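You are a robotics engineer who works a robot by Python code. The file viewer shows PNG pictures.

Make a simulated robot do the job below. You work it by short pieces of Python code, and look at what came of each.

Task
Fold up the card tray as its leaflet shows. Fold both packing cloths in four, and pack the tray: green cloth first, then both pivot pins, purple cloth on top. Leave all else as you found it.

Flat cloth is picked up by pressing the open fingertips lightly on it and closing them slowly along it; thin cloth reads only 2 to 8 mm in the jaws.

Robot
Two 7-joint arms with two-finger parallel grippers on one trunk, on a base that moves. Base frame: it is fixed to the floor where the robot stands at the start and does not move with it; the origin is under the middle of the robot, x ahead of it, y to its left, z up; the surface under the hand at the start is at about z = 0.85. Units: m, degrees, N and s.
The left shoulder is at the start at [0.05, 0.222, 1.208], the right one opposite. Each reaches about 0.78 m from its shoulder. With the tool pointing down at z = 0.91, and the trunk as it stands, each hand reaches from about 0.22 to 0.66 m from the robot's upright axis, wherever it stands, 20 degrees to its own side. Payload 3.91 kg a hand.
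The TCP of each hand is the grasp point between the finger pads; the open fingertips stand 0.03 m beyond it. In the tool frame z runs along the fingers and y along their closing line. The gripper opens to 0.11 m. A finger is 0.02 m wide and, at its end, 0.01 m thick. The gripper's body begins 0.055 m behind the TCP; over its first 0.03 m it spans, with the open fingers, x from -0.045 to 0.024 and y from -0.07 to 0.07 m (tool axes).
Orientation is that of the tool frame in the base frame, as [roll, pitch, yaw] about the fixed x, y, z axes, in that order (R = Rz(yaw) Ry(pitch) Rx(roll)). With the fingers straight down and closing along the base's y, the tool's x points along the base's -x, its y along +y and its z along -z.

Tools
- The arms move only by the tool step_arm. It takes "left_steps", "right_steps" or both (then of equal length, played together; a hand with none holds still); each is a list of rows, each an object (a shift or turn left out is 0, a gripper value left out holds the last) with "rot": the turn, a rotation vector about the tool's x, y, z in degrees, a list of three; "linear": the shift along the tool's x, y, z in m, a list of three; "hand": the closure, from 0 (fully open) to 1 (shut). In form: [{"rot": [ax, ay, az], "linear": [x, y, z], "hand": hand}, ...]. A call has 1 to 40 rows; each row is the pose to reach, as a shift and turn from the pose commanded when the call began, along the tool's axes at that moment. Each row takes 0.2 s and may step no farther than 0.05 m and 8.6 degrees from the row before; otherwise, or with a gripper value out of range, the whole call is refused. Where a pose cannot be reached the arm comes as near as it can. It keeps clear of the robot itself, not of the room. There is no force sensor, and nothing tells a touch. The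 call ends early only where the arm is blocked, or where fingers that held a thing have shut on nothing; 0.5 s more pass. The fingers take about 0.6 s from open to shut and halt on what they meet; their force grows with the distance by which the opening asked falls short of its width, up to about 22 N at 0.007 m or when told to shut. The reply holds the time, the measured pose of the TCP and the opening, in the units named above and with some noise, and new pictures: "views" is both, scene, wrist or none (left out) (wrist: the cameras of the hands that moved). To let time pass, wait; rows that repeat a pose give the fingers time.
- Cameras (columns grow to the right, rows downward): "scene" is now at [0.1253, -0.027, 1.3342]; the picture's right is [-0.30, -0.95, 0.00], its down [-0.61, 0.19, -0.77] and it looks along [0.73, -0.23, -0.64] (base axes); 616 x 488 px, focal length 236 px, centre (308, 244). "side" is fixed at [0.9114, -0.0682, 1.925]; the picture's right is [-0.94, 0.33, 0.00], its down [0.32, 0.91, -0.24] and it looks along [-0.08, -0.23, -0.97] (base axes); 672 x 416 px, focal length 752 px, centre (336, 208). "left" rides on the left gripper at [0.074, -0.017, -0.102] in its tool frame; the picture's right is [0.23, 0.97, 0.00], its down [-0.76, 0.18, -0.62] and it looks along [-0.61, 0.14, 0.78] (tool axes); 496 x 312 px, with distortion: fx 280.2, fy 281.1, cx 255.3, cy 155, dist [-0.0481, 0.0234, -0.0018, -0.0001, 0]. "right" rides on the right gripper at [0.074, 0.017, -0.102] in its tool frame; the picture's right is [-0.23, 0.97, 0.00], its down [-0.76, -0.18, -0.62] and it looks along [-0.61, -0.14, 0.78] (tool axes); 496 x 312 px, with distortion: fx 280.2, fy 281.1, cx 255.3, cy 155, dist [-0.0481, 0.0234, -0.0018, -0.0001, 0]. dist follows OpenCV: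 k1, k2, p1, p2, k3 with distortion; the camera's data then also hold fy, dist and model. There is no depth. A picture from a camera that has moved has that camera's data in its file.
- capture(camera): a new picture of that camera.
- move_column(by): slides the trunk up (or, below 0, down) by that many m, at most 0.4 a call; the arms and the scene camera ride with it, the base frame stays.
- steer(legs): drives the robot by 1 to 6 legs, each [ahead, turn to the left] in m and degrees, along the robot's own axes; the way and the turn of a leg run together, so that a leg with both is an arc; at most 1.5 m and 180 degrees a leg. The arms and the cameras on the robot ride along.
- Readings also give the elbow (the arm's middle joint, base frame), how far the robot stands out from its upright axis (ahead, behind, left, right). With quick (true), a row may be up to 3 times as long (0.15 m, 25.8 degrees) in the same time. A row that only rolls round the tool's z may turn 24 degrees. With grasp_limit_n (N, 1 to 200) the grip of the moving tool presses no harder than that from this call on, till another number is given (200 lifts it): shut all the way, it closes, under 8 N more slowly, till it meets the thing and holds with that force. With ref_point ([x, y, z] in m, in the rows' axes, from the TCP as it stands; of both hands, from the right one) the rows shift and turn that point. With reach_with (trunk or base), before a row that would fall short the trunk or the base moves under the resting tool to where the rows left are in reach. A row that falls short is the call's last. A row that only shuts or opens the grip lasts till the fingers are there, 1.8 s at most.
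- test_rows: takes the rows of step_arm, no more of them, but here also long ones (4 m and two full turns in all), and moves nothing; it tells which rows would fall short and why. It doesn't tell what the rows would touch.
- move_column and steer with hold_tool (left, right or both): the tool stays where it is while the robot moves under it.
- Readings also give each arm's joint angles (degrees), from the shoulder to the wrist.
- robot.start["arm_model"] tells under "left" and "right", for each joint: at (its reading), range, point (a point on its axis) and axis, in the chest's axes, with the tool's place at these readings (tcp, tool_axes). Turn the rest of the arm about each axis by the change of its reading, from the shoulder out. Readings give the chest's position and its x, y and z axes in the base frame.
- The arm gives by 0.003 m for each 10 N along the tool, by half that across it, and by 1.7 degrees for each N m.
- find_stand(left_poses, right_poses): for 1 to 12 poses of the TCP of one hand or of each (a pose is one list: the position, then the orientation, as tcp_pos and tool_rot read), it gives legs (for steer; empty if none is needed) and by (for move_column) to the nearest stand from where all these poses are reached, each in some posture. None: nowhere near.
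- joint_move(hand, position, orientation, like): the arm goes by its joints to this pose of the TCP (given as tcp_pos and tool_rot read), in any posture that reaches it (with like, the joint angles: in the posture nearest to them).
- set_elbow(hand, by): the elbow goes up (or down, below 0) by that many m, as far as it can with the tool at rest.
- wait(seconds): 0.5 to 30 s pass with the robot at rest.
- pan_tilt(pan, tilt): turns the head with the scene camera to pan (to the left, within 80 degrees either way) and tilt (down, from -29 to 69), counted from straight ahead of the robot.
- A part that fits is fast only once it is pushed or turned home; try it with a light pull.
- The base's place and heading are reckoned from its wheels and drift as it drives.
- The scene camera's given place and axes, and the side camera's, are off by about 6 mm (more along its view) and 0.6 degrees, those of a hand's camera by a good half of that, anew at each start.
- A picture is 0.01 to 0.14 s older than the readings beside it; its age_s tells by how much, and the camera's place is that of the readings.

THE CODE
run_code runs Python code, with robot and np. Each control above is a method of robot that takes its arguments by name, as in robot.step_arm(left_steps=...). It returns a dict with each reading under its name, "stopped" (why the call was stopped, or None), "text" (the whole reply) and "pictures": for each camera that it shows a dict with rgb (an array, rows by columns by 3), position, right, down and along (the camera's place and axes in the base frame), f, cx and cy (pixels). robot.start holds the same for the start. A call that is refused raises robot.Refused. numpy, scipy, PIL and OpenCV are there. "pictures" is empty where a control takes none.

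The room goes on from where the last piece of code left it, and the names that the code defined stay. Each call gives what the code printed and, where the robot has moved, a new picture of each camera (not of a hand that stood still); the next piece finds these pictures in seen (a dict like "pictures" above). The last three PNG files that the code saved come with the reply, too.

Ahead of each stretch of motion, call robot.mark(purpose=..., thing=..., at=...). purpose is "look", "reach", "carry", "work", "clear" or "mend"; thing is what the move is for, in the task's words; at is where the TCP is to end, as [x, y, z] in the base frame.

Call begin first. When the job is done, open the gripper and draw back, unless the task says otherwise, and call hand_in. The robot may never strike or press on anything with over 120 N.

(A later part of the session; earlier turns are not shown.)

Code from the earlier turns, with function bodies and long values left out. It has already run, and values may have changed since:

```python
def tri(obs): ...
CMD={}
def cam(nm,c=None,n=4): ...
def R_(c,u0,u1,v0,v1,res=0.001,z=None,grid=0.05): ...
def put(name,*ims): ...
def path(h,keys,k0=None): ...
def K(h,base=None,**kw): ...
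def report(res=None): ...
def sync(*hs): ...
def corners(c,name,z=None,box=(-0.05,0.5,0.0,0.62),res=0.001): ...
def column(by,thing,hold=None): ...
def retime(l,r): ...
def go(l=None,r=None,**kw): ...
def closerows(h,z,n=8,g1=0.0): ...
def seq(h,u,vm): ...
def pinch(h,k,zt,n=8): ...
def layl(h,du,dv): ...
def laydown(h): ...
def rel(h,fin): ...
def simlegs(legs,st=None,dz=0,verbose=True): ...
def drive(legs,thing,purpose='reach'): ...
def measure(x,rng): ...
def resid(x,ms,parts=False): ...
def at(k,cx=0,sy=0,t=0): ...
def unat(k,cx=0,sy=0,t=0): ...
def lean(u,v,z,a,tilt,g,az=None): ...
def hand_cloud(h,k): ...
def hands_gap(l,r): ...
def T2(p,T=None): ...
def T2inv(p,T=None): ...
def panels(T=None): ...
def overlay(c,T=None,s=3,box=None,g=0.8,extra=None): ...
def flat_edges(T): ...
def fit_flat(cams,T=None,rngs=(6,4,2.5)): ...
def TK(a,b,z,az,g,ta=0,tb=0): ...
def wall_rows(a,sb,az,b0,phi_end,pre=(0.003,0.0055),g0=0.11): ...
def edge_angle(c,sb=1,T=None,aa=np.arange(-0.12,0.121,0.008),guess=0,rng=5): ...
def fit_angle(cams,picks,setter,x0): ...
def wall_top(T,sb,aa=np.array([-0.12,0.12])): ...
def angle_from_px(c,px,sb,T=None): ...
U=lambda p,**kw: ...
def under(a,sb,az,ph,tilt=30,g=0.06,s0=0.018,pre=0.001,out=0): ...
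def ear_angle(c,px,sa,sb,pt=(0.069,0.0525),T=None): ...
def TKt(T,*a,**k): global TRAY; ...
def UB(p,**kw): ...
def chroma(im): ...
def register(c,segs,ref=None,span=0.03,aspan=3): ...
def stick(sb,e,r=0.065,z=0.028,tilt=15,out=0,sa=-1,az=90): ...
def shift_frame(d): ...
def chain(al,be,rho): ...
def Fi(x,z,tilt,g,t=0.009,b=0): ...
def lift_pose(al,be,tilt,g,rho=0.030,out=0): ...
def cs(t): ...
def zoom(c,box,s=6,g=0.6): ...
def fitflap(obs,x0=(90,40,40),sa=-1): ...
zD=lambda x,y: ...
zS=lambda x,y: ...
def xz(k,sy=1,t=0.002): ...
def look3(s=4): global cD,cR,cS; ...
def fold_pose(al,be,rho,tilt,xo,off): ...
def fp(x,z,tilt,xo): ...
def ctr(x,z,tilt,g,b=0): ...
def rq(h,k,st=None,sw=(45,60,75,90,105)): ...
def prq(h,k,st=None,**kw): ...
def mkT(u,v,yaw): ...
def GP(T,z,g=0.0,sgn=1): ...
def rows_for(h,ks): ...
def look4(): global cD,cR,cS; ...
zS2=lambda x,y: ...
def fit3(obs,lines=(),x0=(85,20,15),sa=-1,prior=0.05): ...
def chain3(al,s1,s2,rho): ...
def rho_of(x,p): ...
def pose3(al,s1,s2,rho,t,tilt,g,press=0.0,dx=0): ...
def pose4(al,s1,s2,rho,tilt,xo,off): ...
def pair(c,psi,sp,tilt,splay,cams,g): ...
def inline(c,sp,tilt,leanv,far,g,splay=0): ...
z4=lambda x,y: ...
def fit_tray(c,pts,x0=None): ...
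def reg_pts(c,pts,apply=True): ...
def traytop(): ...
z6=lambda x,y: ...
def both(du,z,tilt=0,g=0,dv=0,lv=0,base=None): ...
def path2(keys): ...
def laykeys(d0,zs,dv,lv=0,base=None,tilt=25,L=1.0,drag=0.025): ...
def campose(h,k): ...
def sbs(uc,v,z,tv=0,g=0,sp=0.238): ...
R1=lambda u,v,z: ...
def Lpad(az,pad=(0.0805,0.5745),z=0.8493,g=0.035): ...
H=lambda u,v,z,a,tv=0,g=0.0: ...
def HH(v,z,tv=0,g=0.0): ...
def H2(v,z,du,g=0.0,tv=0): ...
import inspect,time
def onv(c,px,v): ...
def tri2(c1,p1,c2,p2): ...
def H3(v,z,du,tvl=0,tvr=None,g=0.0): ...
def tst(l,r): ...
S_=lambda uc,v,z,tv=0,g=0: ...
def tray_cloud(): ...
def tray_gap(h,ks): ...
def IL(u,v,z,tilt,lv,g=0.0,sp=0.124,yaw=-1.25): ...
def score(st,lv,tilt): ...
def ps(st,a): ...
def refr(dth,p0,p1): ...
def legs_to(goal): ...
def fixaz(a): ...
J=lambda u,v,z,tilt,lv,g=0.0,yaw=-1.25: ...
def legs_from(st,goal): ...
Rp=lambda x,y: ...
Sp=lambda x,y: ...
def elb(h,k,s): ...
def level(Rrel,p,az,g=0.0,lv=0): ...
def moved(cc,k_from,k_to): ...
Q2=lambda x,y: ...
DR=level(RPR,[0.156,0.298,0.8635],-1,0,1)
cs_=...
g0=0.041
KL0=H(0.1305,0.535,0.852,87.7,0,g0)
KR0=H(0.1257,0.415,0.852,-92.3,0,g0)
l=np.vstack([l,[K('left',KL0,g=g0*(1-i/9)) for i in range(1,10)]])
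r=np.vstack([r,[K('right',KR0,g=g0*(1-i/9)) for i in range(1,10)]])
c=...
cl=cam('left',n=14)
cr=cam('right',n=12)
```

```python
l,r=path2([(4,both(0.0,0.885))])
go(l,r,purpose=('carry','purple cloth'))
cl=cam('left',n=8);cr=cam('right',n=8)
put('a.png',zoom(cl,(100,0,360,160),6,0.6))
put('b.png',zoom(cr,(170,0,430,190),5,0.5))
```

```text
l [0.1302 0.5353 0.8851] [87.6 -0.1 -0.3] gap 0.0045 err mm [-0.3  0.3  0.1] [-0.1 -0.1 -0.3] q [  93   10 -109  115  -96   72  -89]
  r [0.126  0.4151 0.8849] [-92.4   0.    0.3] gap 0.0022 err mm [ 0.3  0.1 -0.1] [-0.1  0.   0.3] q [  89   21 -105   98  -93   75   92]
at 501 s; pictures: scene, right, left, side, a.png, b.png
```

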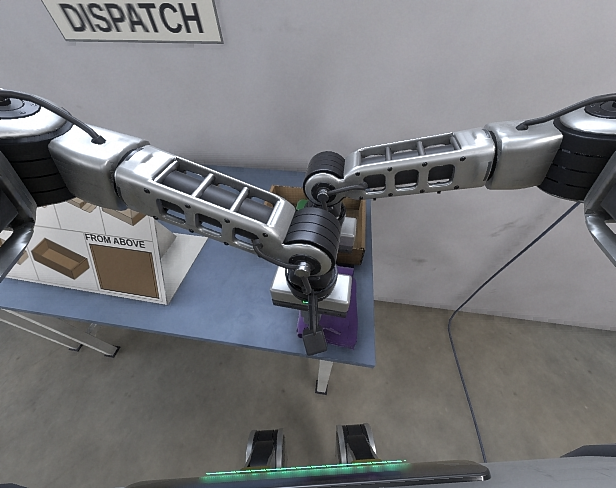

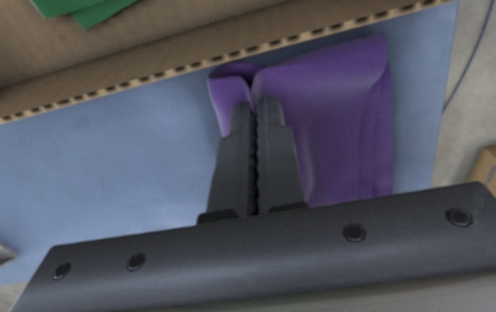

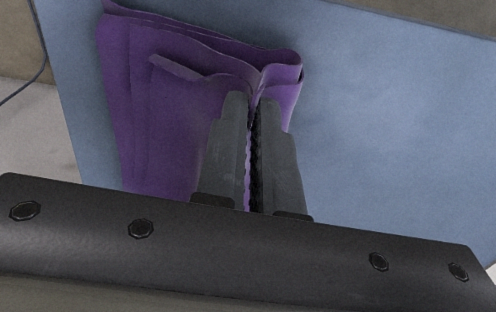

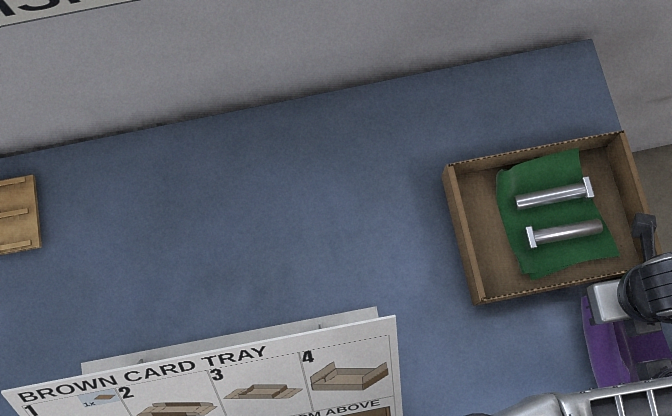

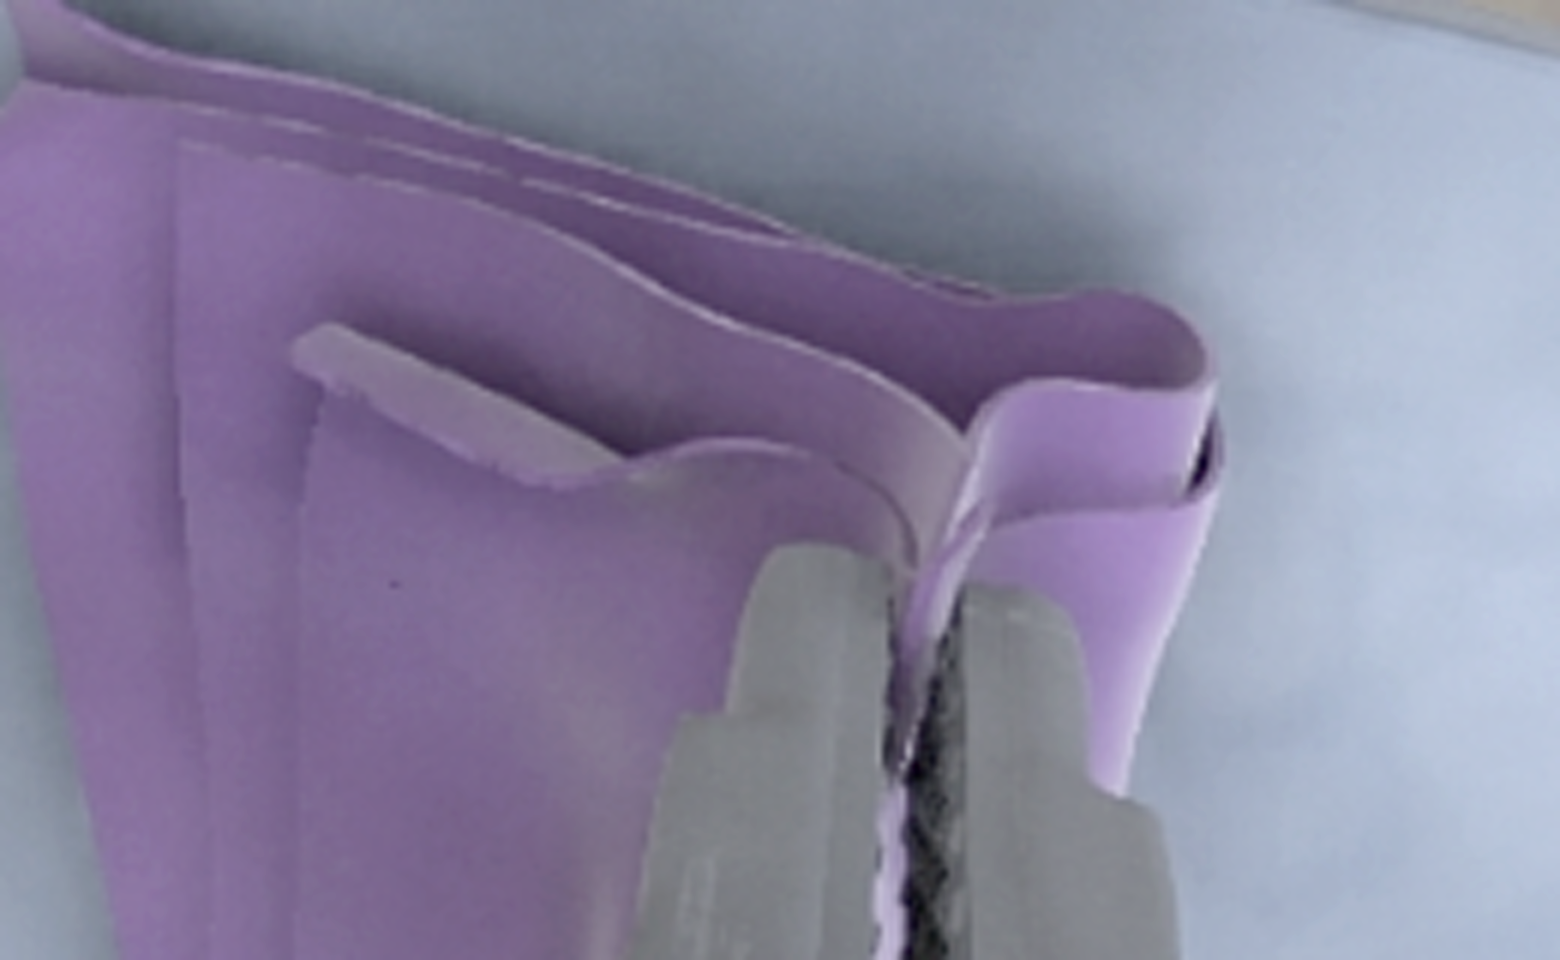

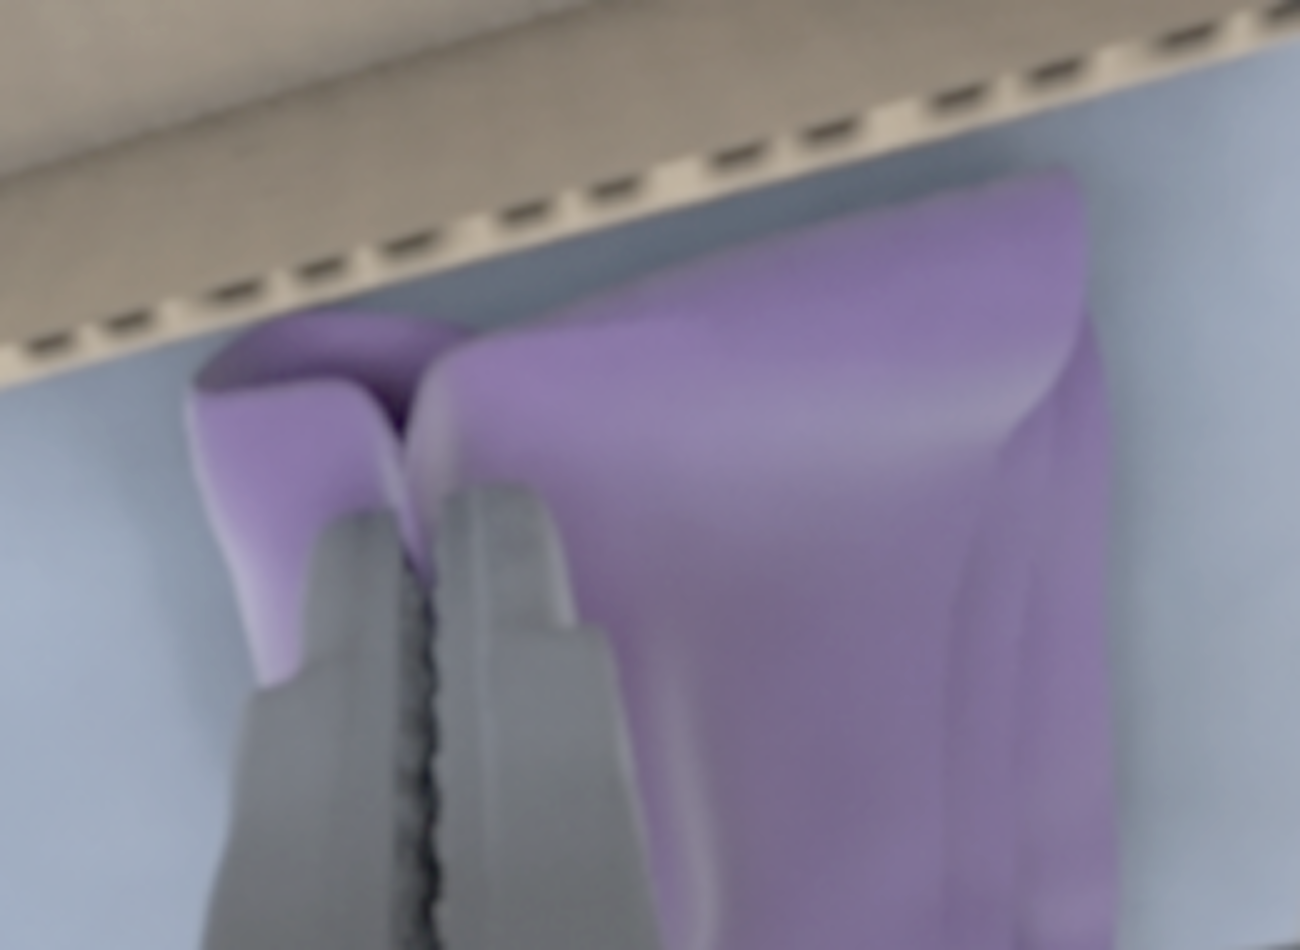

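```python
sp=float(np.linalg.norm(CMD['left'][:2]-CMD['right'][:2]));print(sp)
l,r=path2([(3,both(0.005,0.96)),(3,both(0.0,1.055,dv=-0.01,lv=2)),(4,J(0.105,0.37,1.088,-5,7)),(4,J(0.082,0.272,1.075,-8,10)),(2,J(0.08,0.272,1.045,-8,10))])
if tst(l,r):
    go(l,r,purpose=('carry','purple cloth'))
    time.sleep(1)
    c=cam('scene',n=4);cr=cam('right',n=3);cl=cam('left',n=3);cs_=cam('side',n=3)
    put('a.png',zoom(c,(240,110,420,290),6,0.6))
    put('c.png',zoom(cl,(100,0,400,220),3,0.7),zoom(cr,(100,0,400,220),3,0.7))
```

```text
0.12009596163068936
gap 0.029
left: stand 0.091 wall 0.332 chest 0.071 jointmargin 17 step 0.037/2.2 n=16
right: stand 0.220 wall 0.155 chest 0.181 jointmargin 12 step 0.037/2.2 n=16
every row is in reach
  l [0.0809 0.3321 1.0445] [89.4 -8.1 -9.8] gap 0.0045 err mm [-0.4  0.1 -0.5] [-0.1  0.   0. ] q [ 102    0  -94   71  -82   79 -121]
  r [0.0788 0.2115 1.0446] [-90.5  -8.   -9.8] gap 0.0022 err mm [ 0.1 -0.4 -0.4] [0.1 0.1 0.1] q [ 102   12 -100   53  -89   92   52]
at 506 s; pictures: scene, right, left, side, a.png, c.png
```

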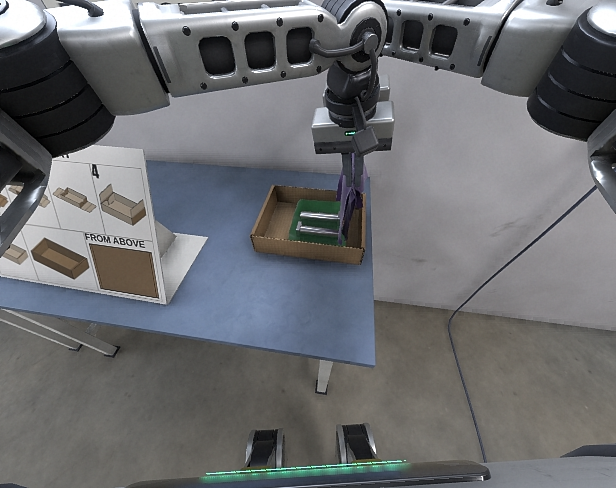

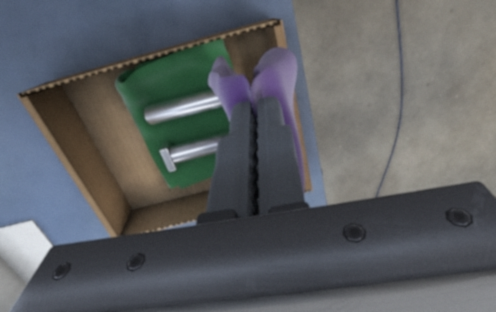

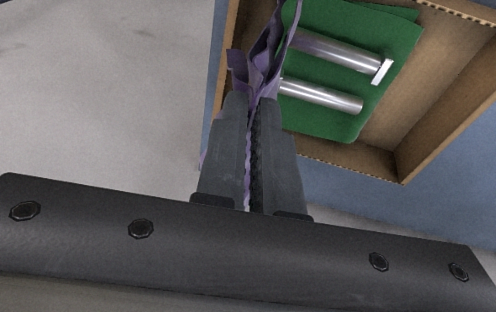

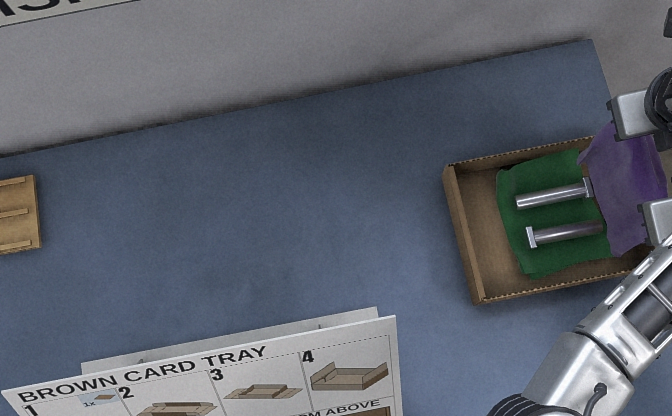

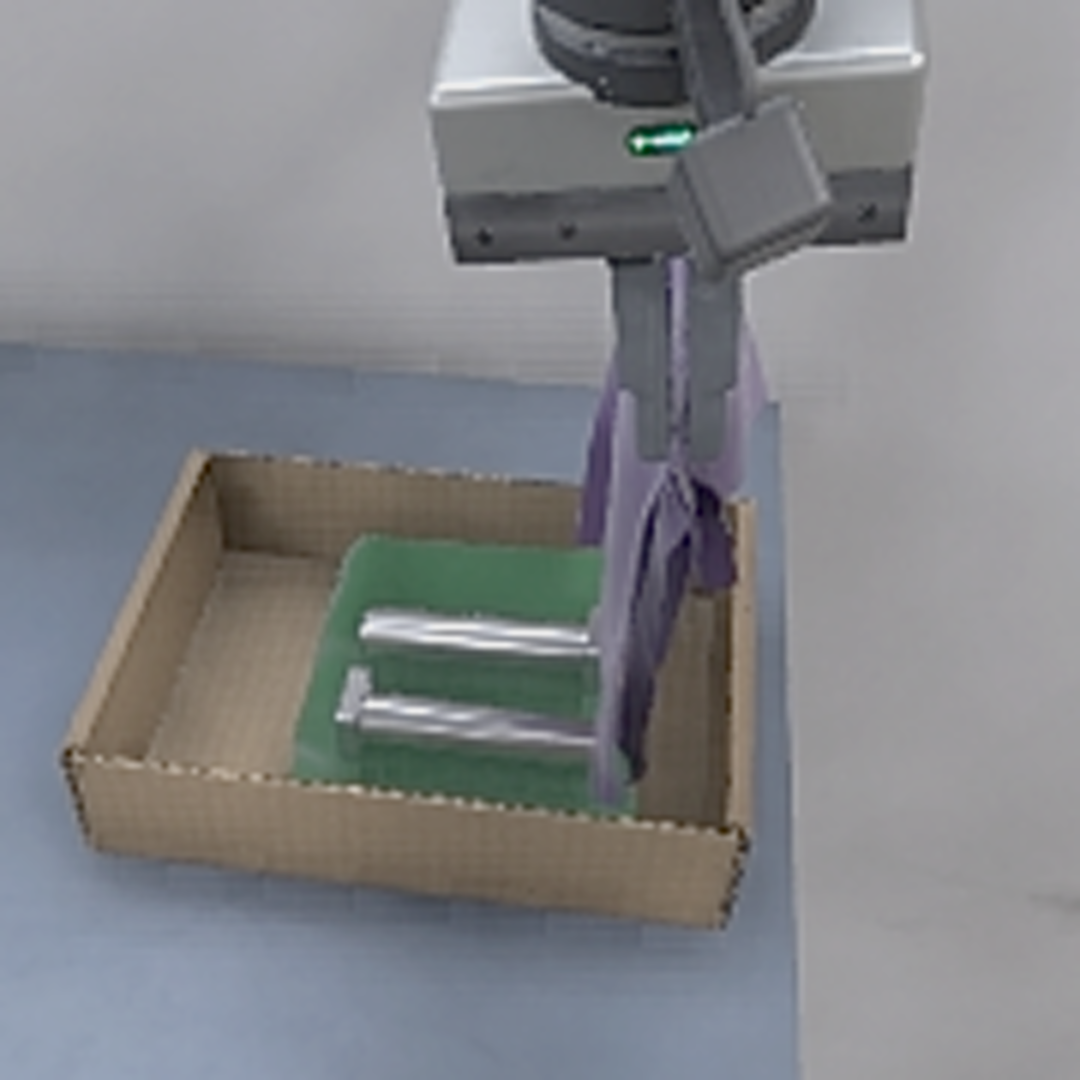

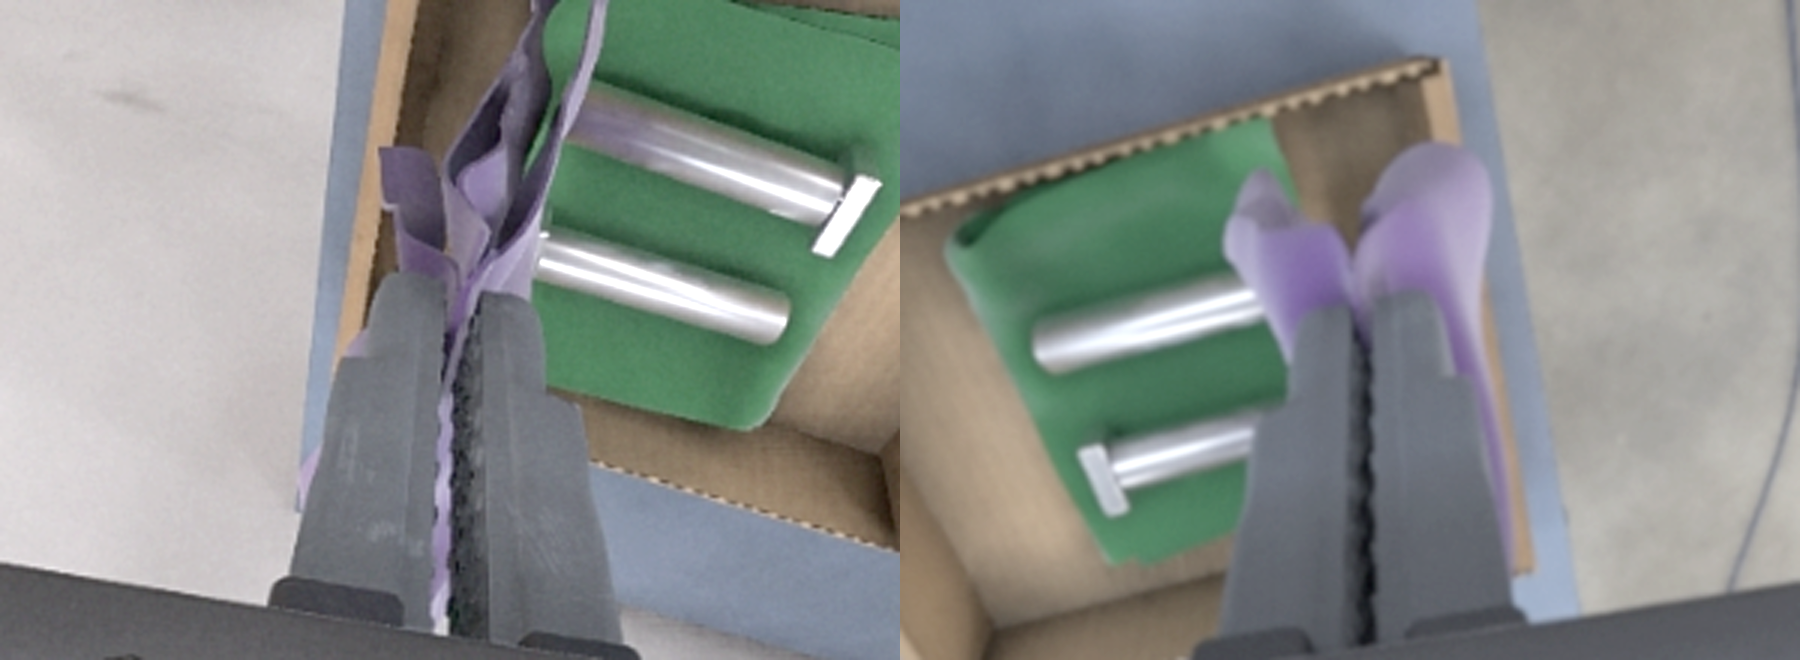

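```python
print(tri([(c,340.8,243.3),(cs_,612,256)]),tri([(c,337.5,200.8),(cs_,578,163)]))
put('a.png',zoom(cs_,(550,100,672,280),6,0.7))
l,r=path2([(4,J(-0.02,0.274,1.085,-15,11)),(3,J(-0.025,0.274,1.02,-16,11)),(3,J(0.06,0.274,0.995,-11,12)),(3,J(0.14,0.274,0.96,-3,13)),(3,J(0.195,0.274,0.935,3,14))])
print(tray_gap('left',l),tray_gap('right',r));tst(l,r)
```

```text
(array([0.0912, 0.3457, 0.8851]), [array([-1.2,  0.6]), array([ 1.9, -1.4])]) (array([0.1073, 0.2107, 0.9009]), [array([ 0., -0.]), array([-0.,  0.])])
0.033327017148507845 0.0364847555543292
gap 0.027
left: stand 0.093 wall 0.332 chest 0.154 jointmargin 9 step 0.036/2.9 n=16
right: stand 0.204 wall 0.155 chest 0.171 jointmargin 10 step 0.036/2.9 n=16
every row is in reach
at 506 s; pictures: scene, side, a.png
```

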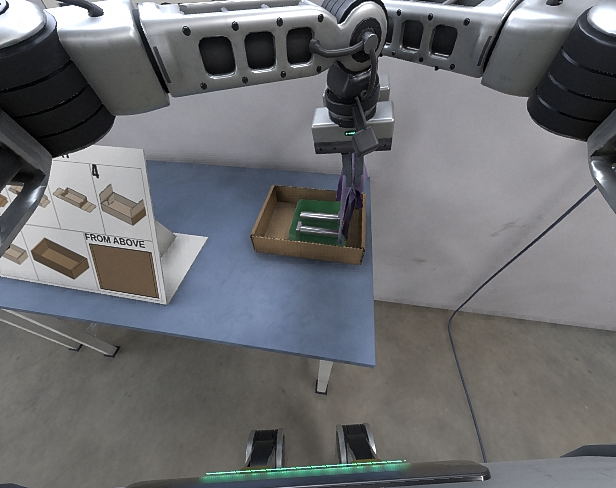

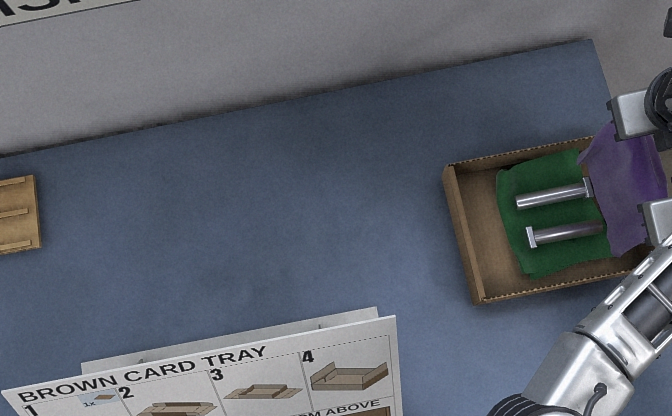

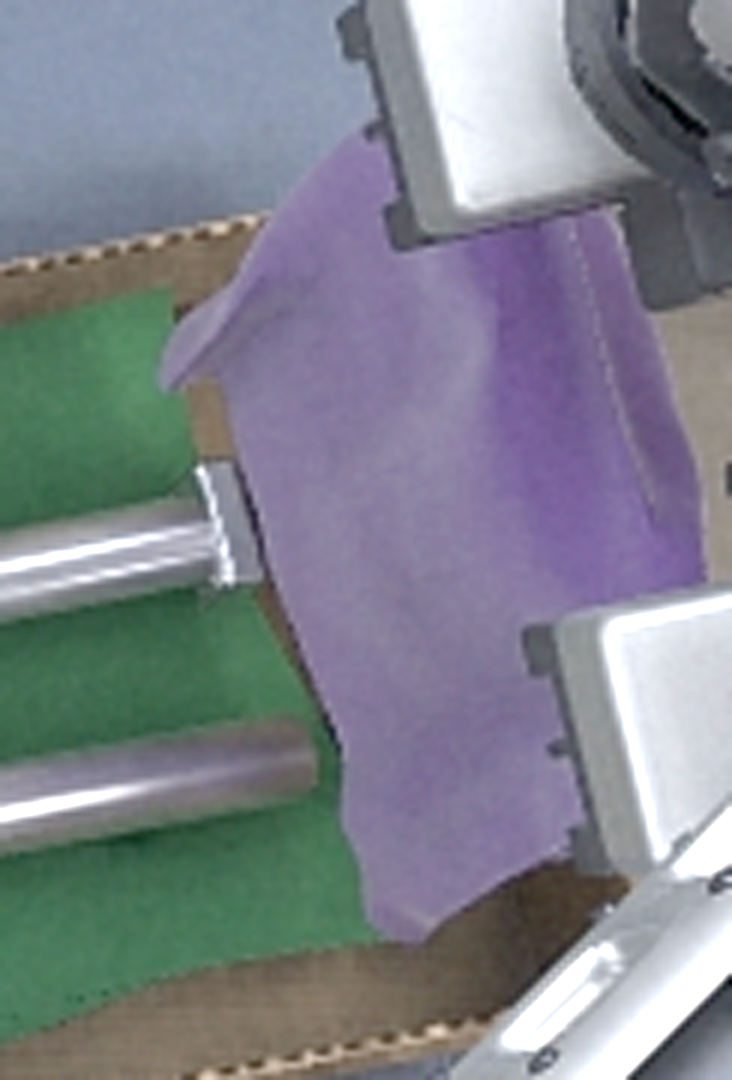

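```python
l,r=path2([(2,J(0.062,0.273,1.084,-10,10)),(3,J(-0.022,0.274,1.085,-15,11)),(3,J(-0.028,0.274,1.01,-16,11)),(3,J(0.06,0.274,0.98,-11,12)),(3,J(0.14,0.274,0.95,-3,13)),(3,J(0.20,0.274,0.928,4,14))])
if tst(l,r):
    go(l,r,purpose=('carry','purple cloth'))
    c=cam('scene',n=4);cr=cam('right',n=3);cl=cam('left',n=3);cs_=cam('side',n=4)
    put('a.png',zoom(c,(240,160,390,280),8,0.6))
    put('b.png',zoom(cs_,(470,120,672,310),6,0.6))
    put('c.png',zoom(cl,(0,0,496,312),2,0.7),zoom(cr,(0,0,496,312),2,0.7))
```

```text
gap 0.027
left: stand 0.091 wall 0.332 chest 0.153 jointmargin 8 step 0.036/2.9 n=17
right: stand 0.204 wall 0.155 chest 0.169 jointmargin 10 step 0.036/2.9 n=17
every row is in reach
  l [0.2013 0.3342 0.9279] [ 88.3   3.7 -14.2] gap 0.0042 err mm [-0.1  0.2 -0.1] [ 0.1  0.1 -0.1] q [  98   13 -109   87  -96   70 -117]
  r [0.1992 0.2138 0.9279] [-91.9   3.6 -13.9] gap 0.0022 err mm [ 0.5 -0.2 -0.1] [-0.2 -0.1  0.2] q [ 88  -2 -99  42 -94  72  59]
at 510 s; pictures: scene, right, left, side, a.png, b.png, c.png
```

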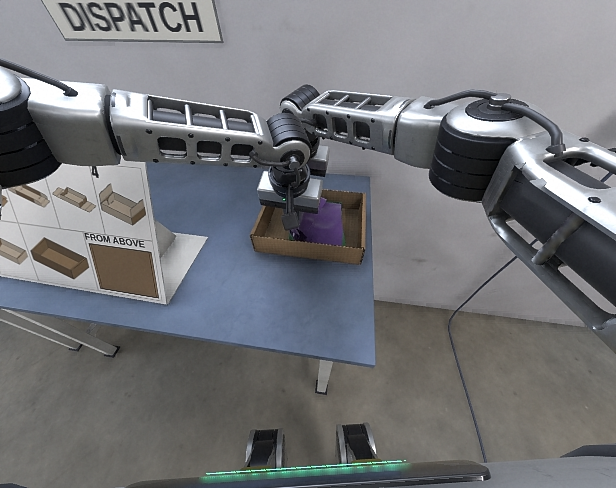

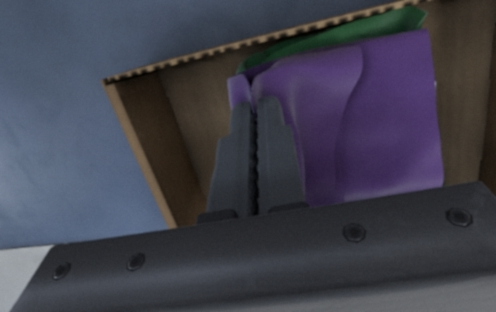

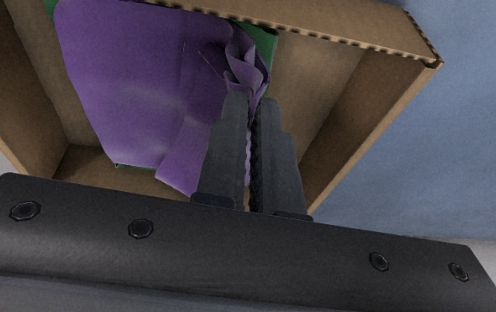

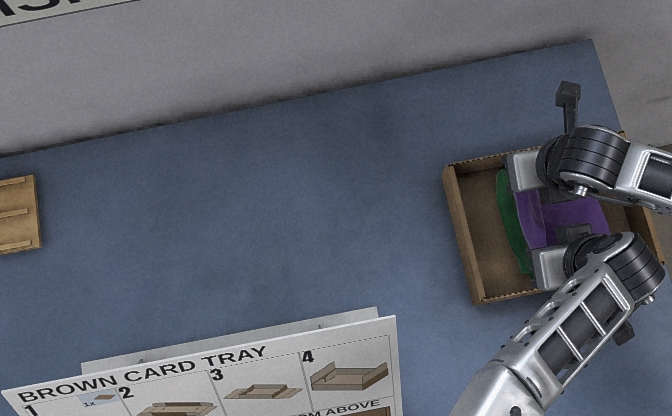

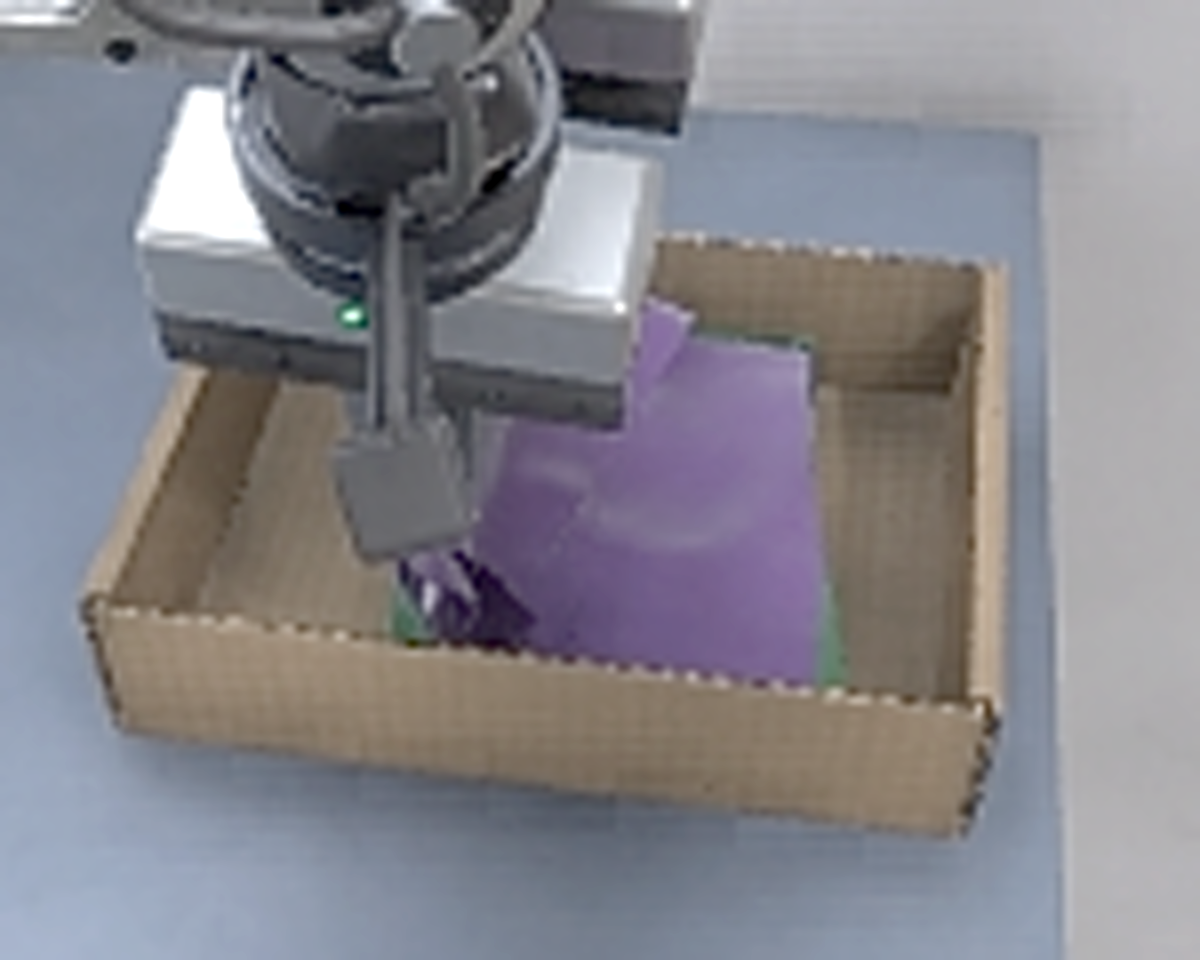

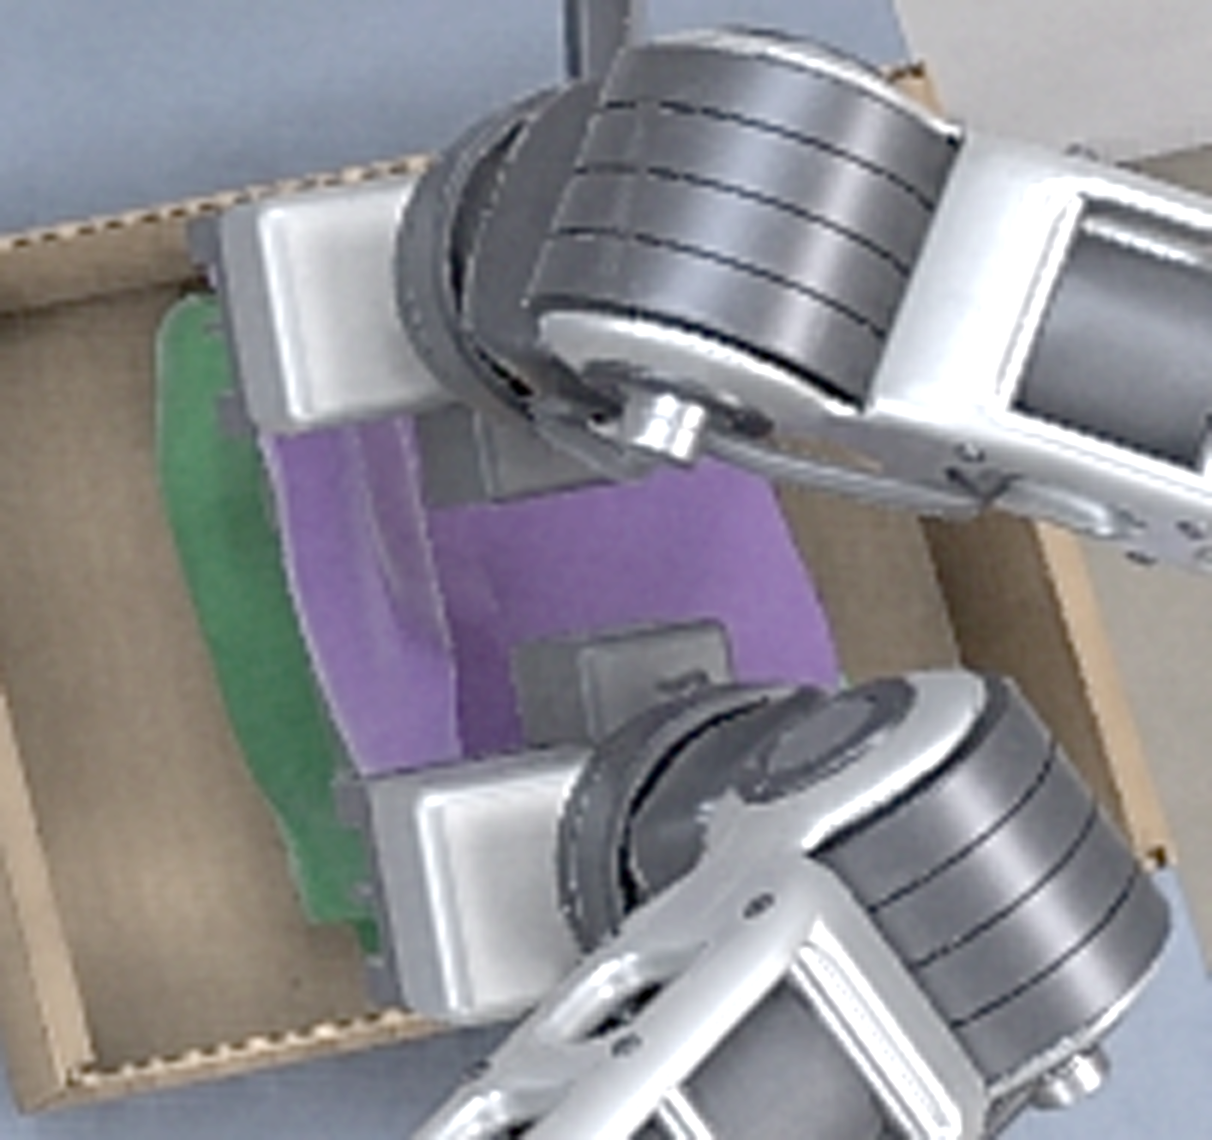

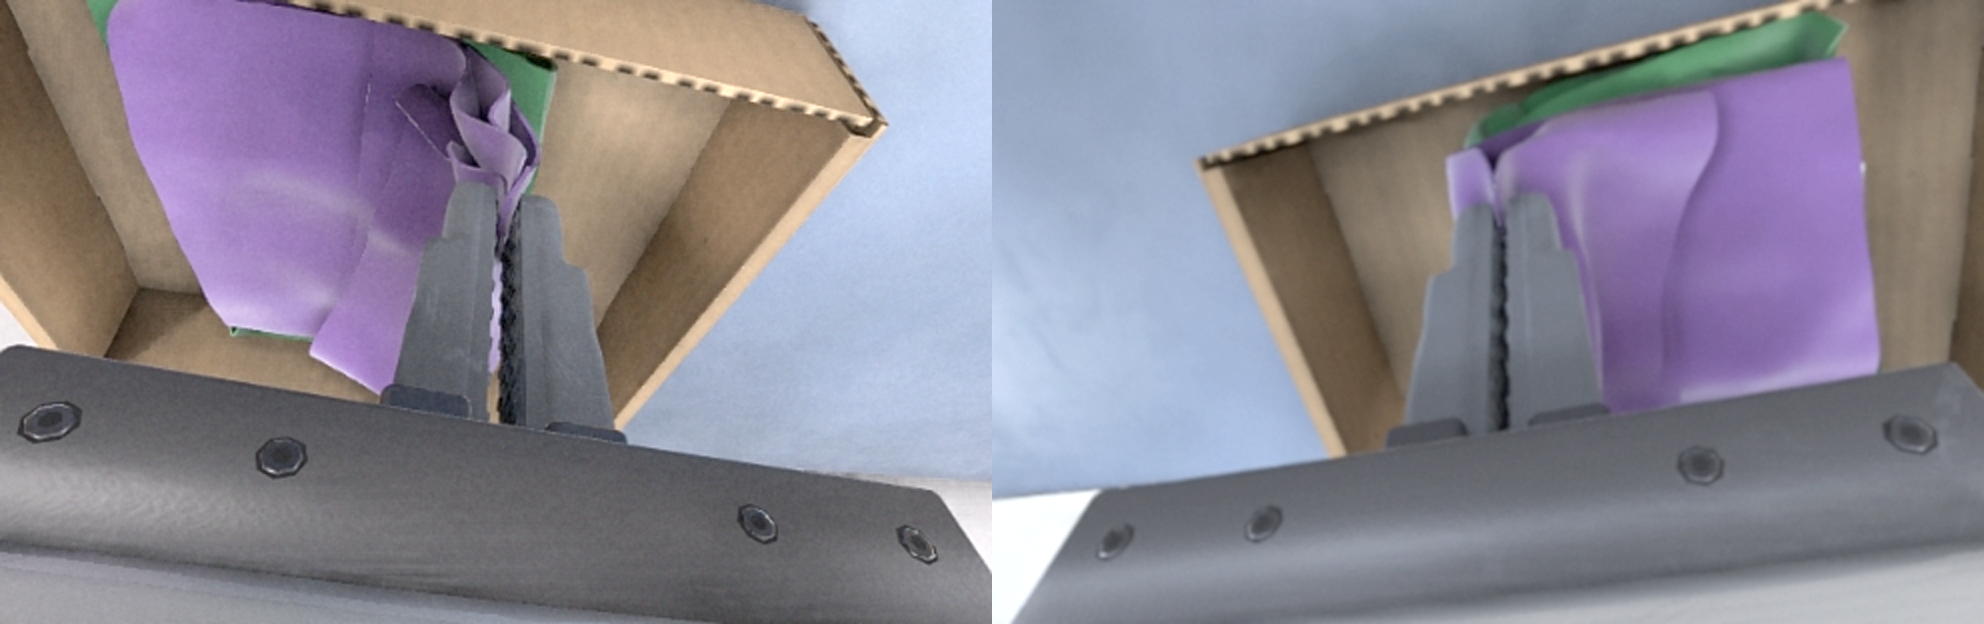

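```python
print('lower far corner',tri([(cl,115,163),(cr,427,30)]))
print('top far corner',tri([(cl,155,177),(cr,361,48)]))
l,r=path2([(3,J(0.198,0.274,0.905,0,14)),(4,J(0.183,0.274,0.893,-4,14))])
print(tray_gap('left',l),tray_gap('right',r))
if tst(l,r):
    go(l,r,purpose=('carry','purple cloth'))
    c=cam('scene',n=4);cr=cam('right',n=3);cl=cam('left',n=3);cs_=cam('side',n=4)
    put('a.png',zoom(c,(240,160,390,280),8,0.6))
    put('b.png',zoom(cs_,(470,120,672,310),6,0.6))
    put('c.png',zoom(cl,(0,0,496,312),2,0.7),zoom(cr,(0,0,496,312),2,0.7))
```

```text
lower far corner (array([0.0976, 0.1972, 0.8788]), [array([-1.1,  0.2]), array([-1.8,  0.2])])
top far corner (array([0.1371, 0.1971, 0.8892]), [array([-0.4,  0. ]), array([-0.6,  0.1])])
0.020351134961367045 0.025432637061102513
gap 0.027
left: stand 0.085 wall 0.342 chest 0.176 jointmargin 34 step 0.010/1.7 n=7
right: stand 0.204 wall 0.168 chest 0.161 jointmargin 16 step 0.010/1.7 n=7
every row is in reach
  l [0.1839 0.334  0.893 ] [ 89.3  -4.  -14.1] gap 0.0045 err mm [-0.4 -0.  -0. ] [ 0.1  0.2 -0.1] q [  92   14 -108   86  -98   62 -117]
  r [0.1819 0.2146 0.8928] [-90.8  -4.2 -13.6] gap 0.0022 err mm [ 0.2  0.7 -0.2] [-0.   0.   0.4] q [  85   -7 -103   33  -96   74   55]
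at 512 s; pictures: scene, right, left, side, a.png, b.png, c.png
```

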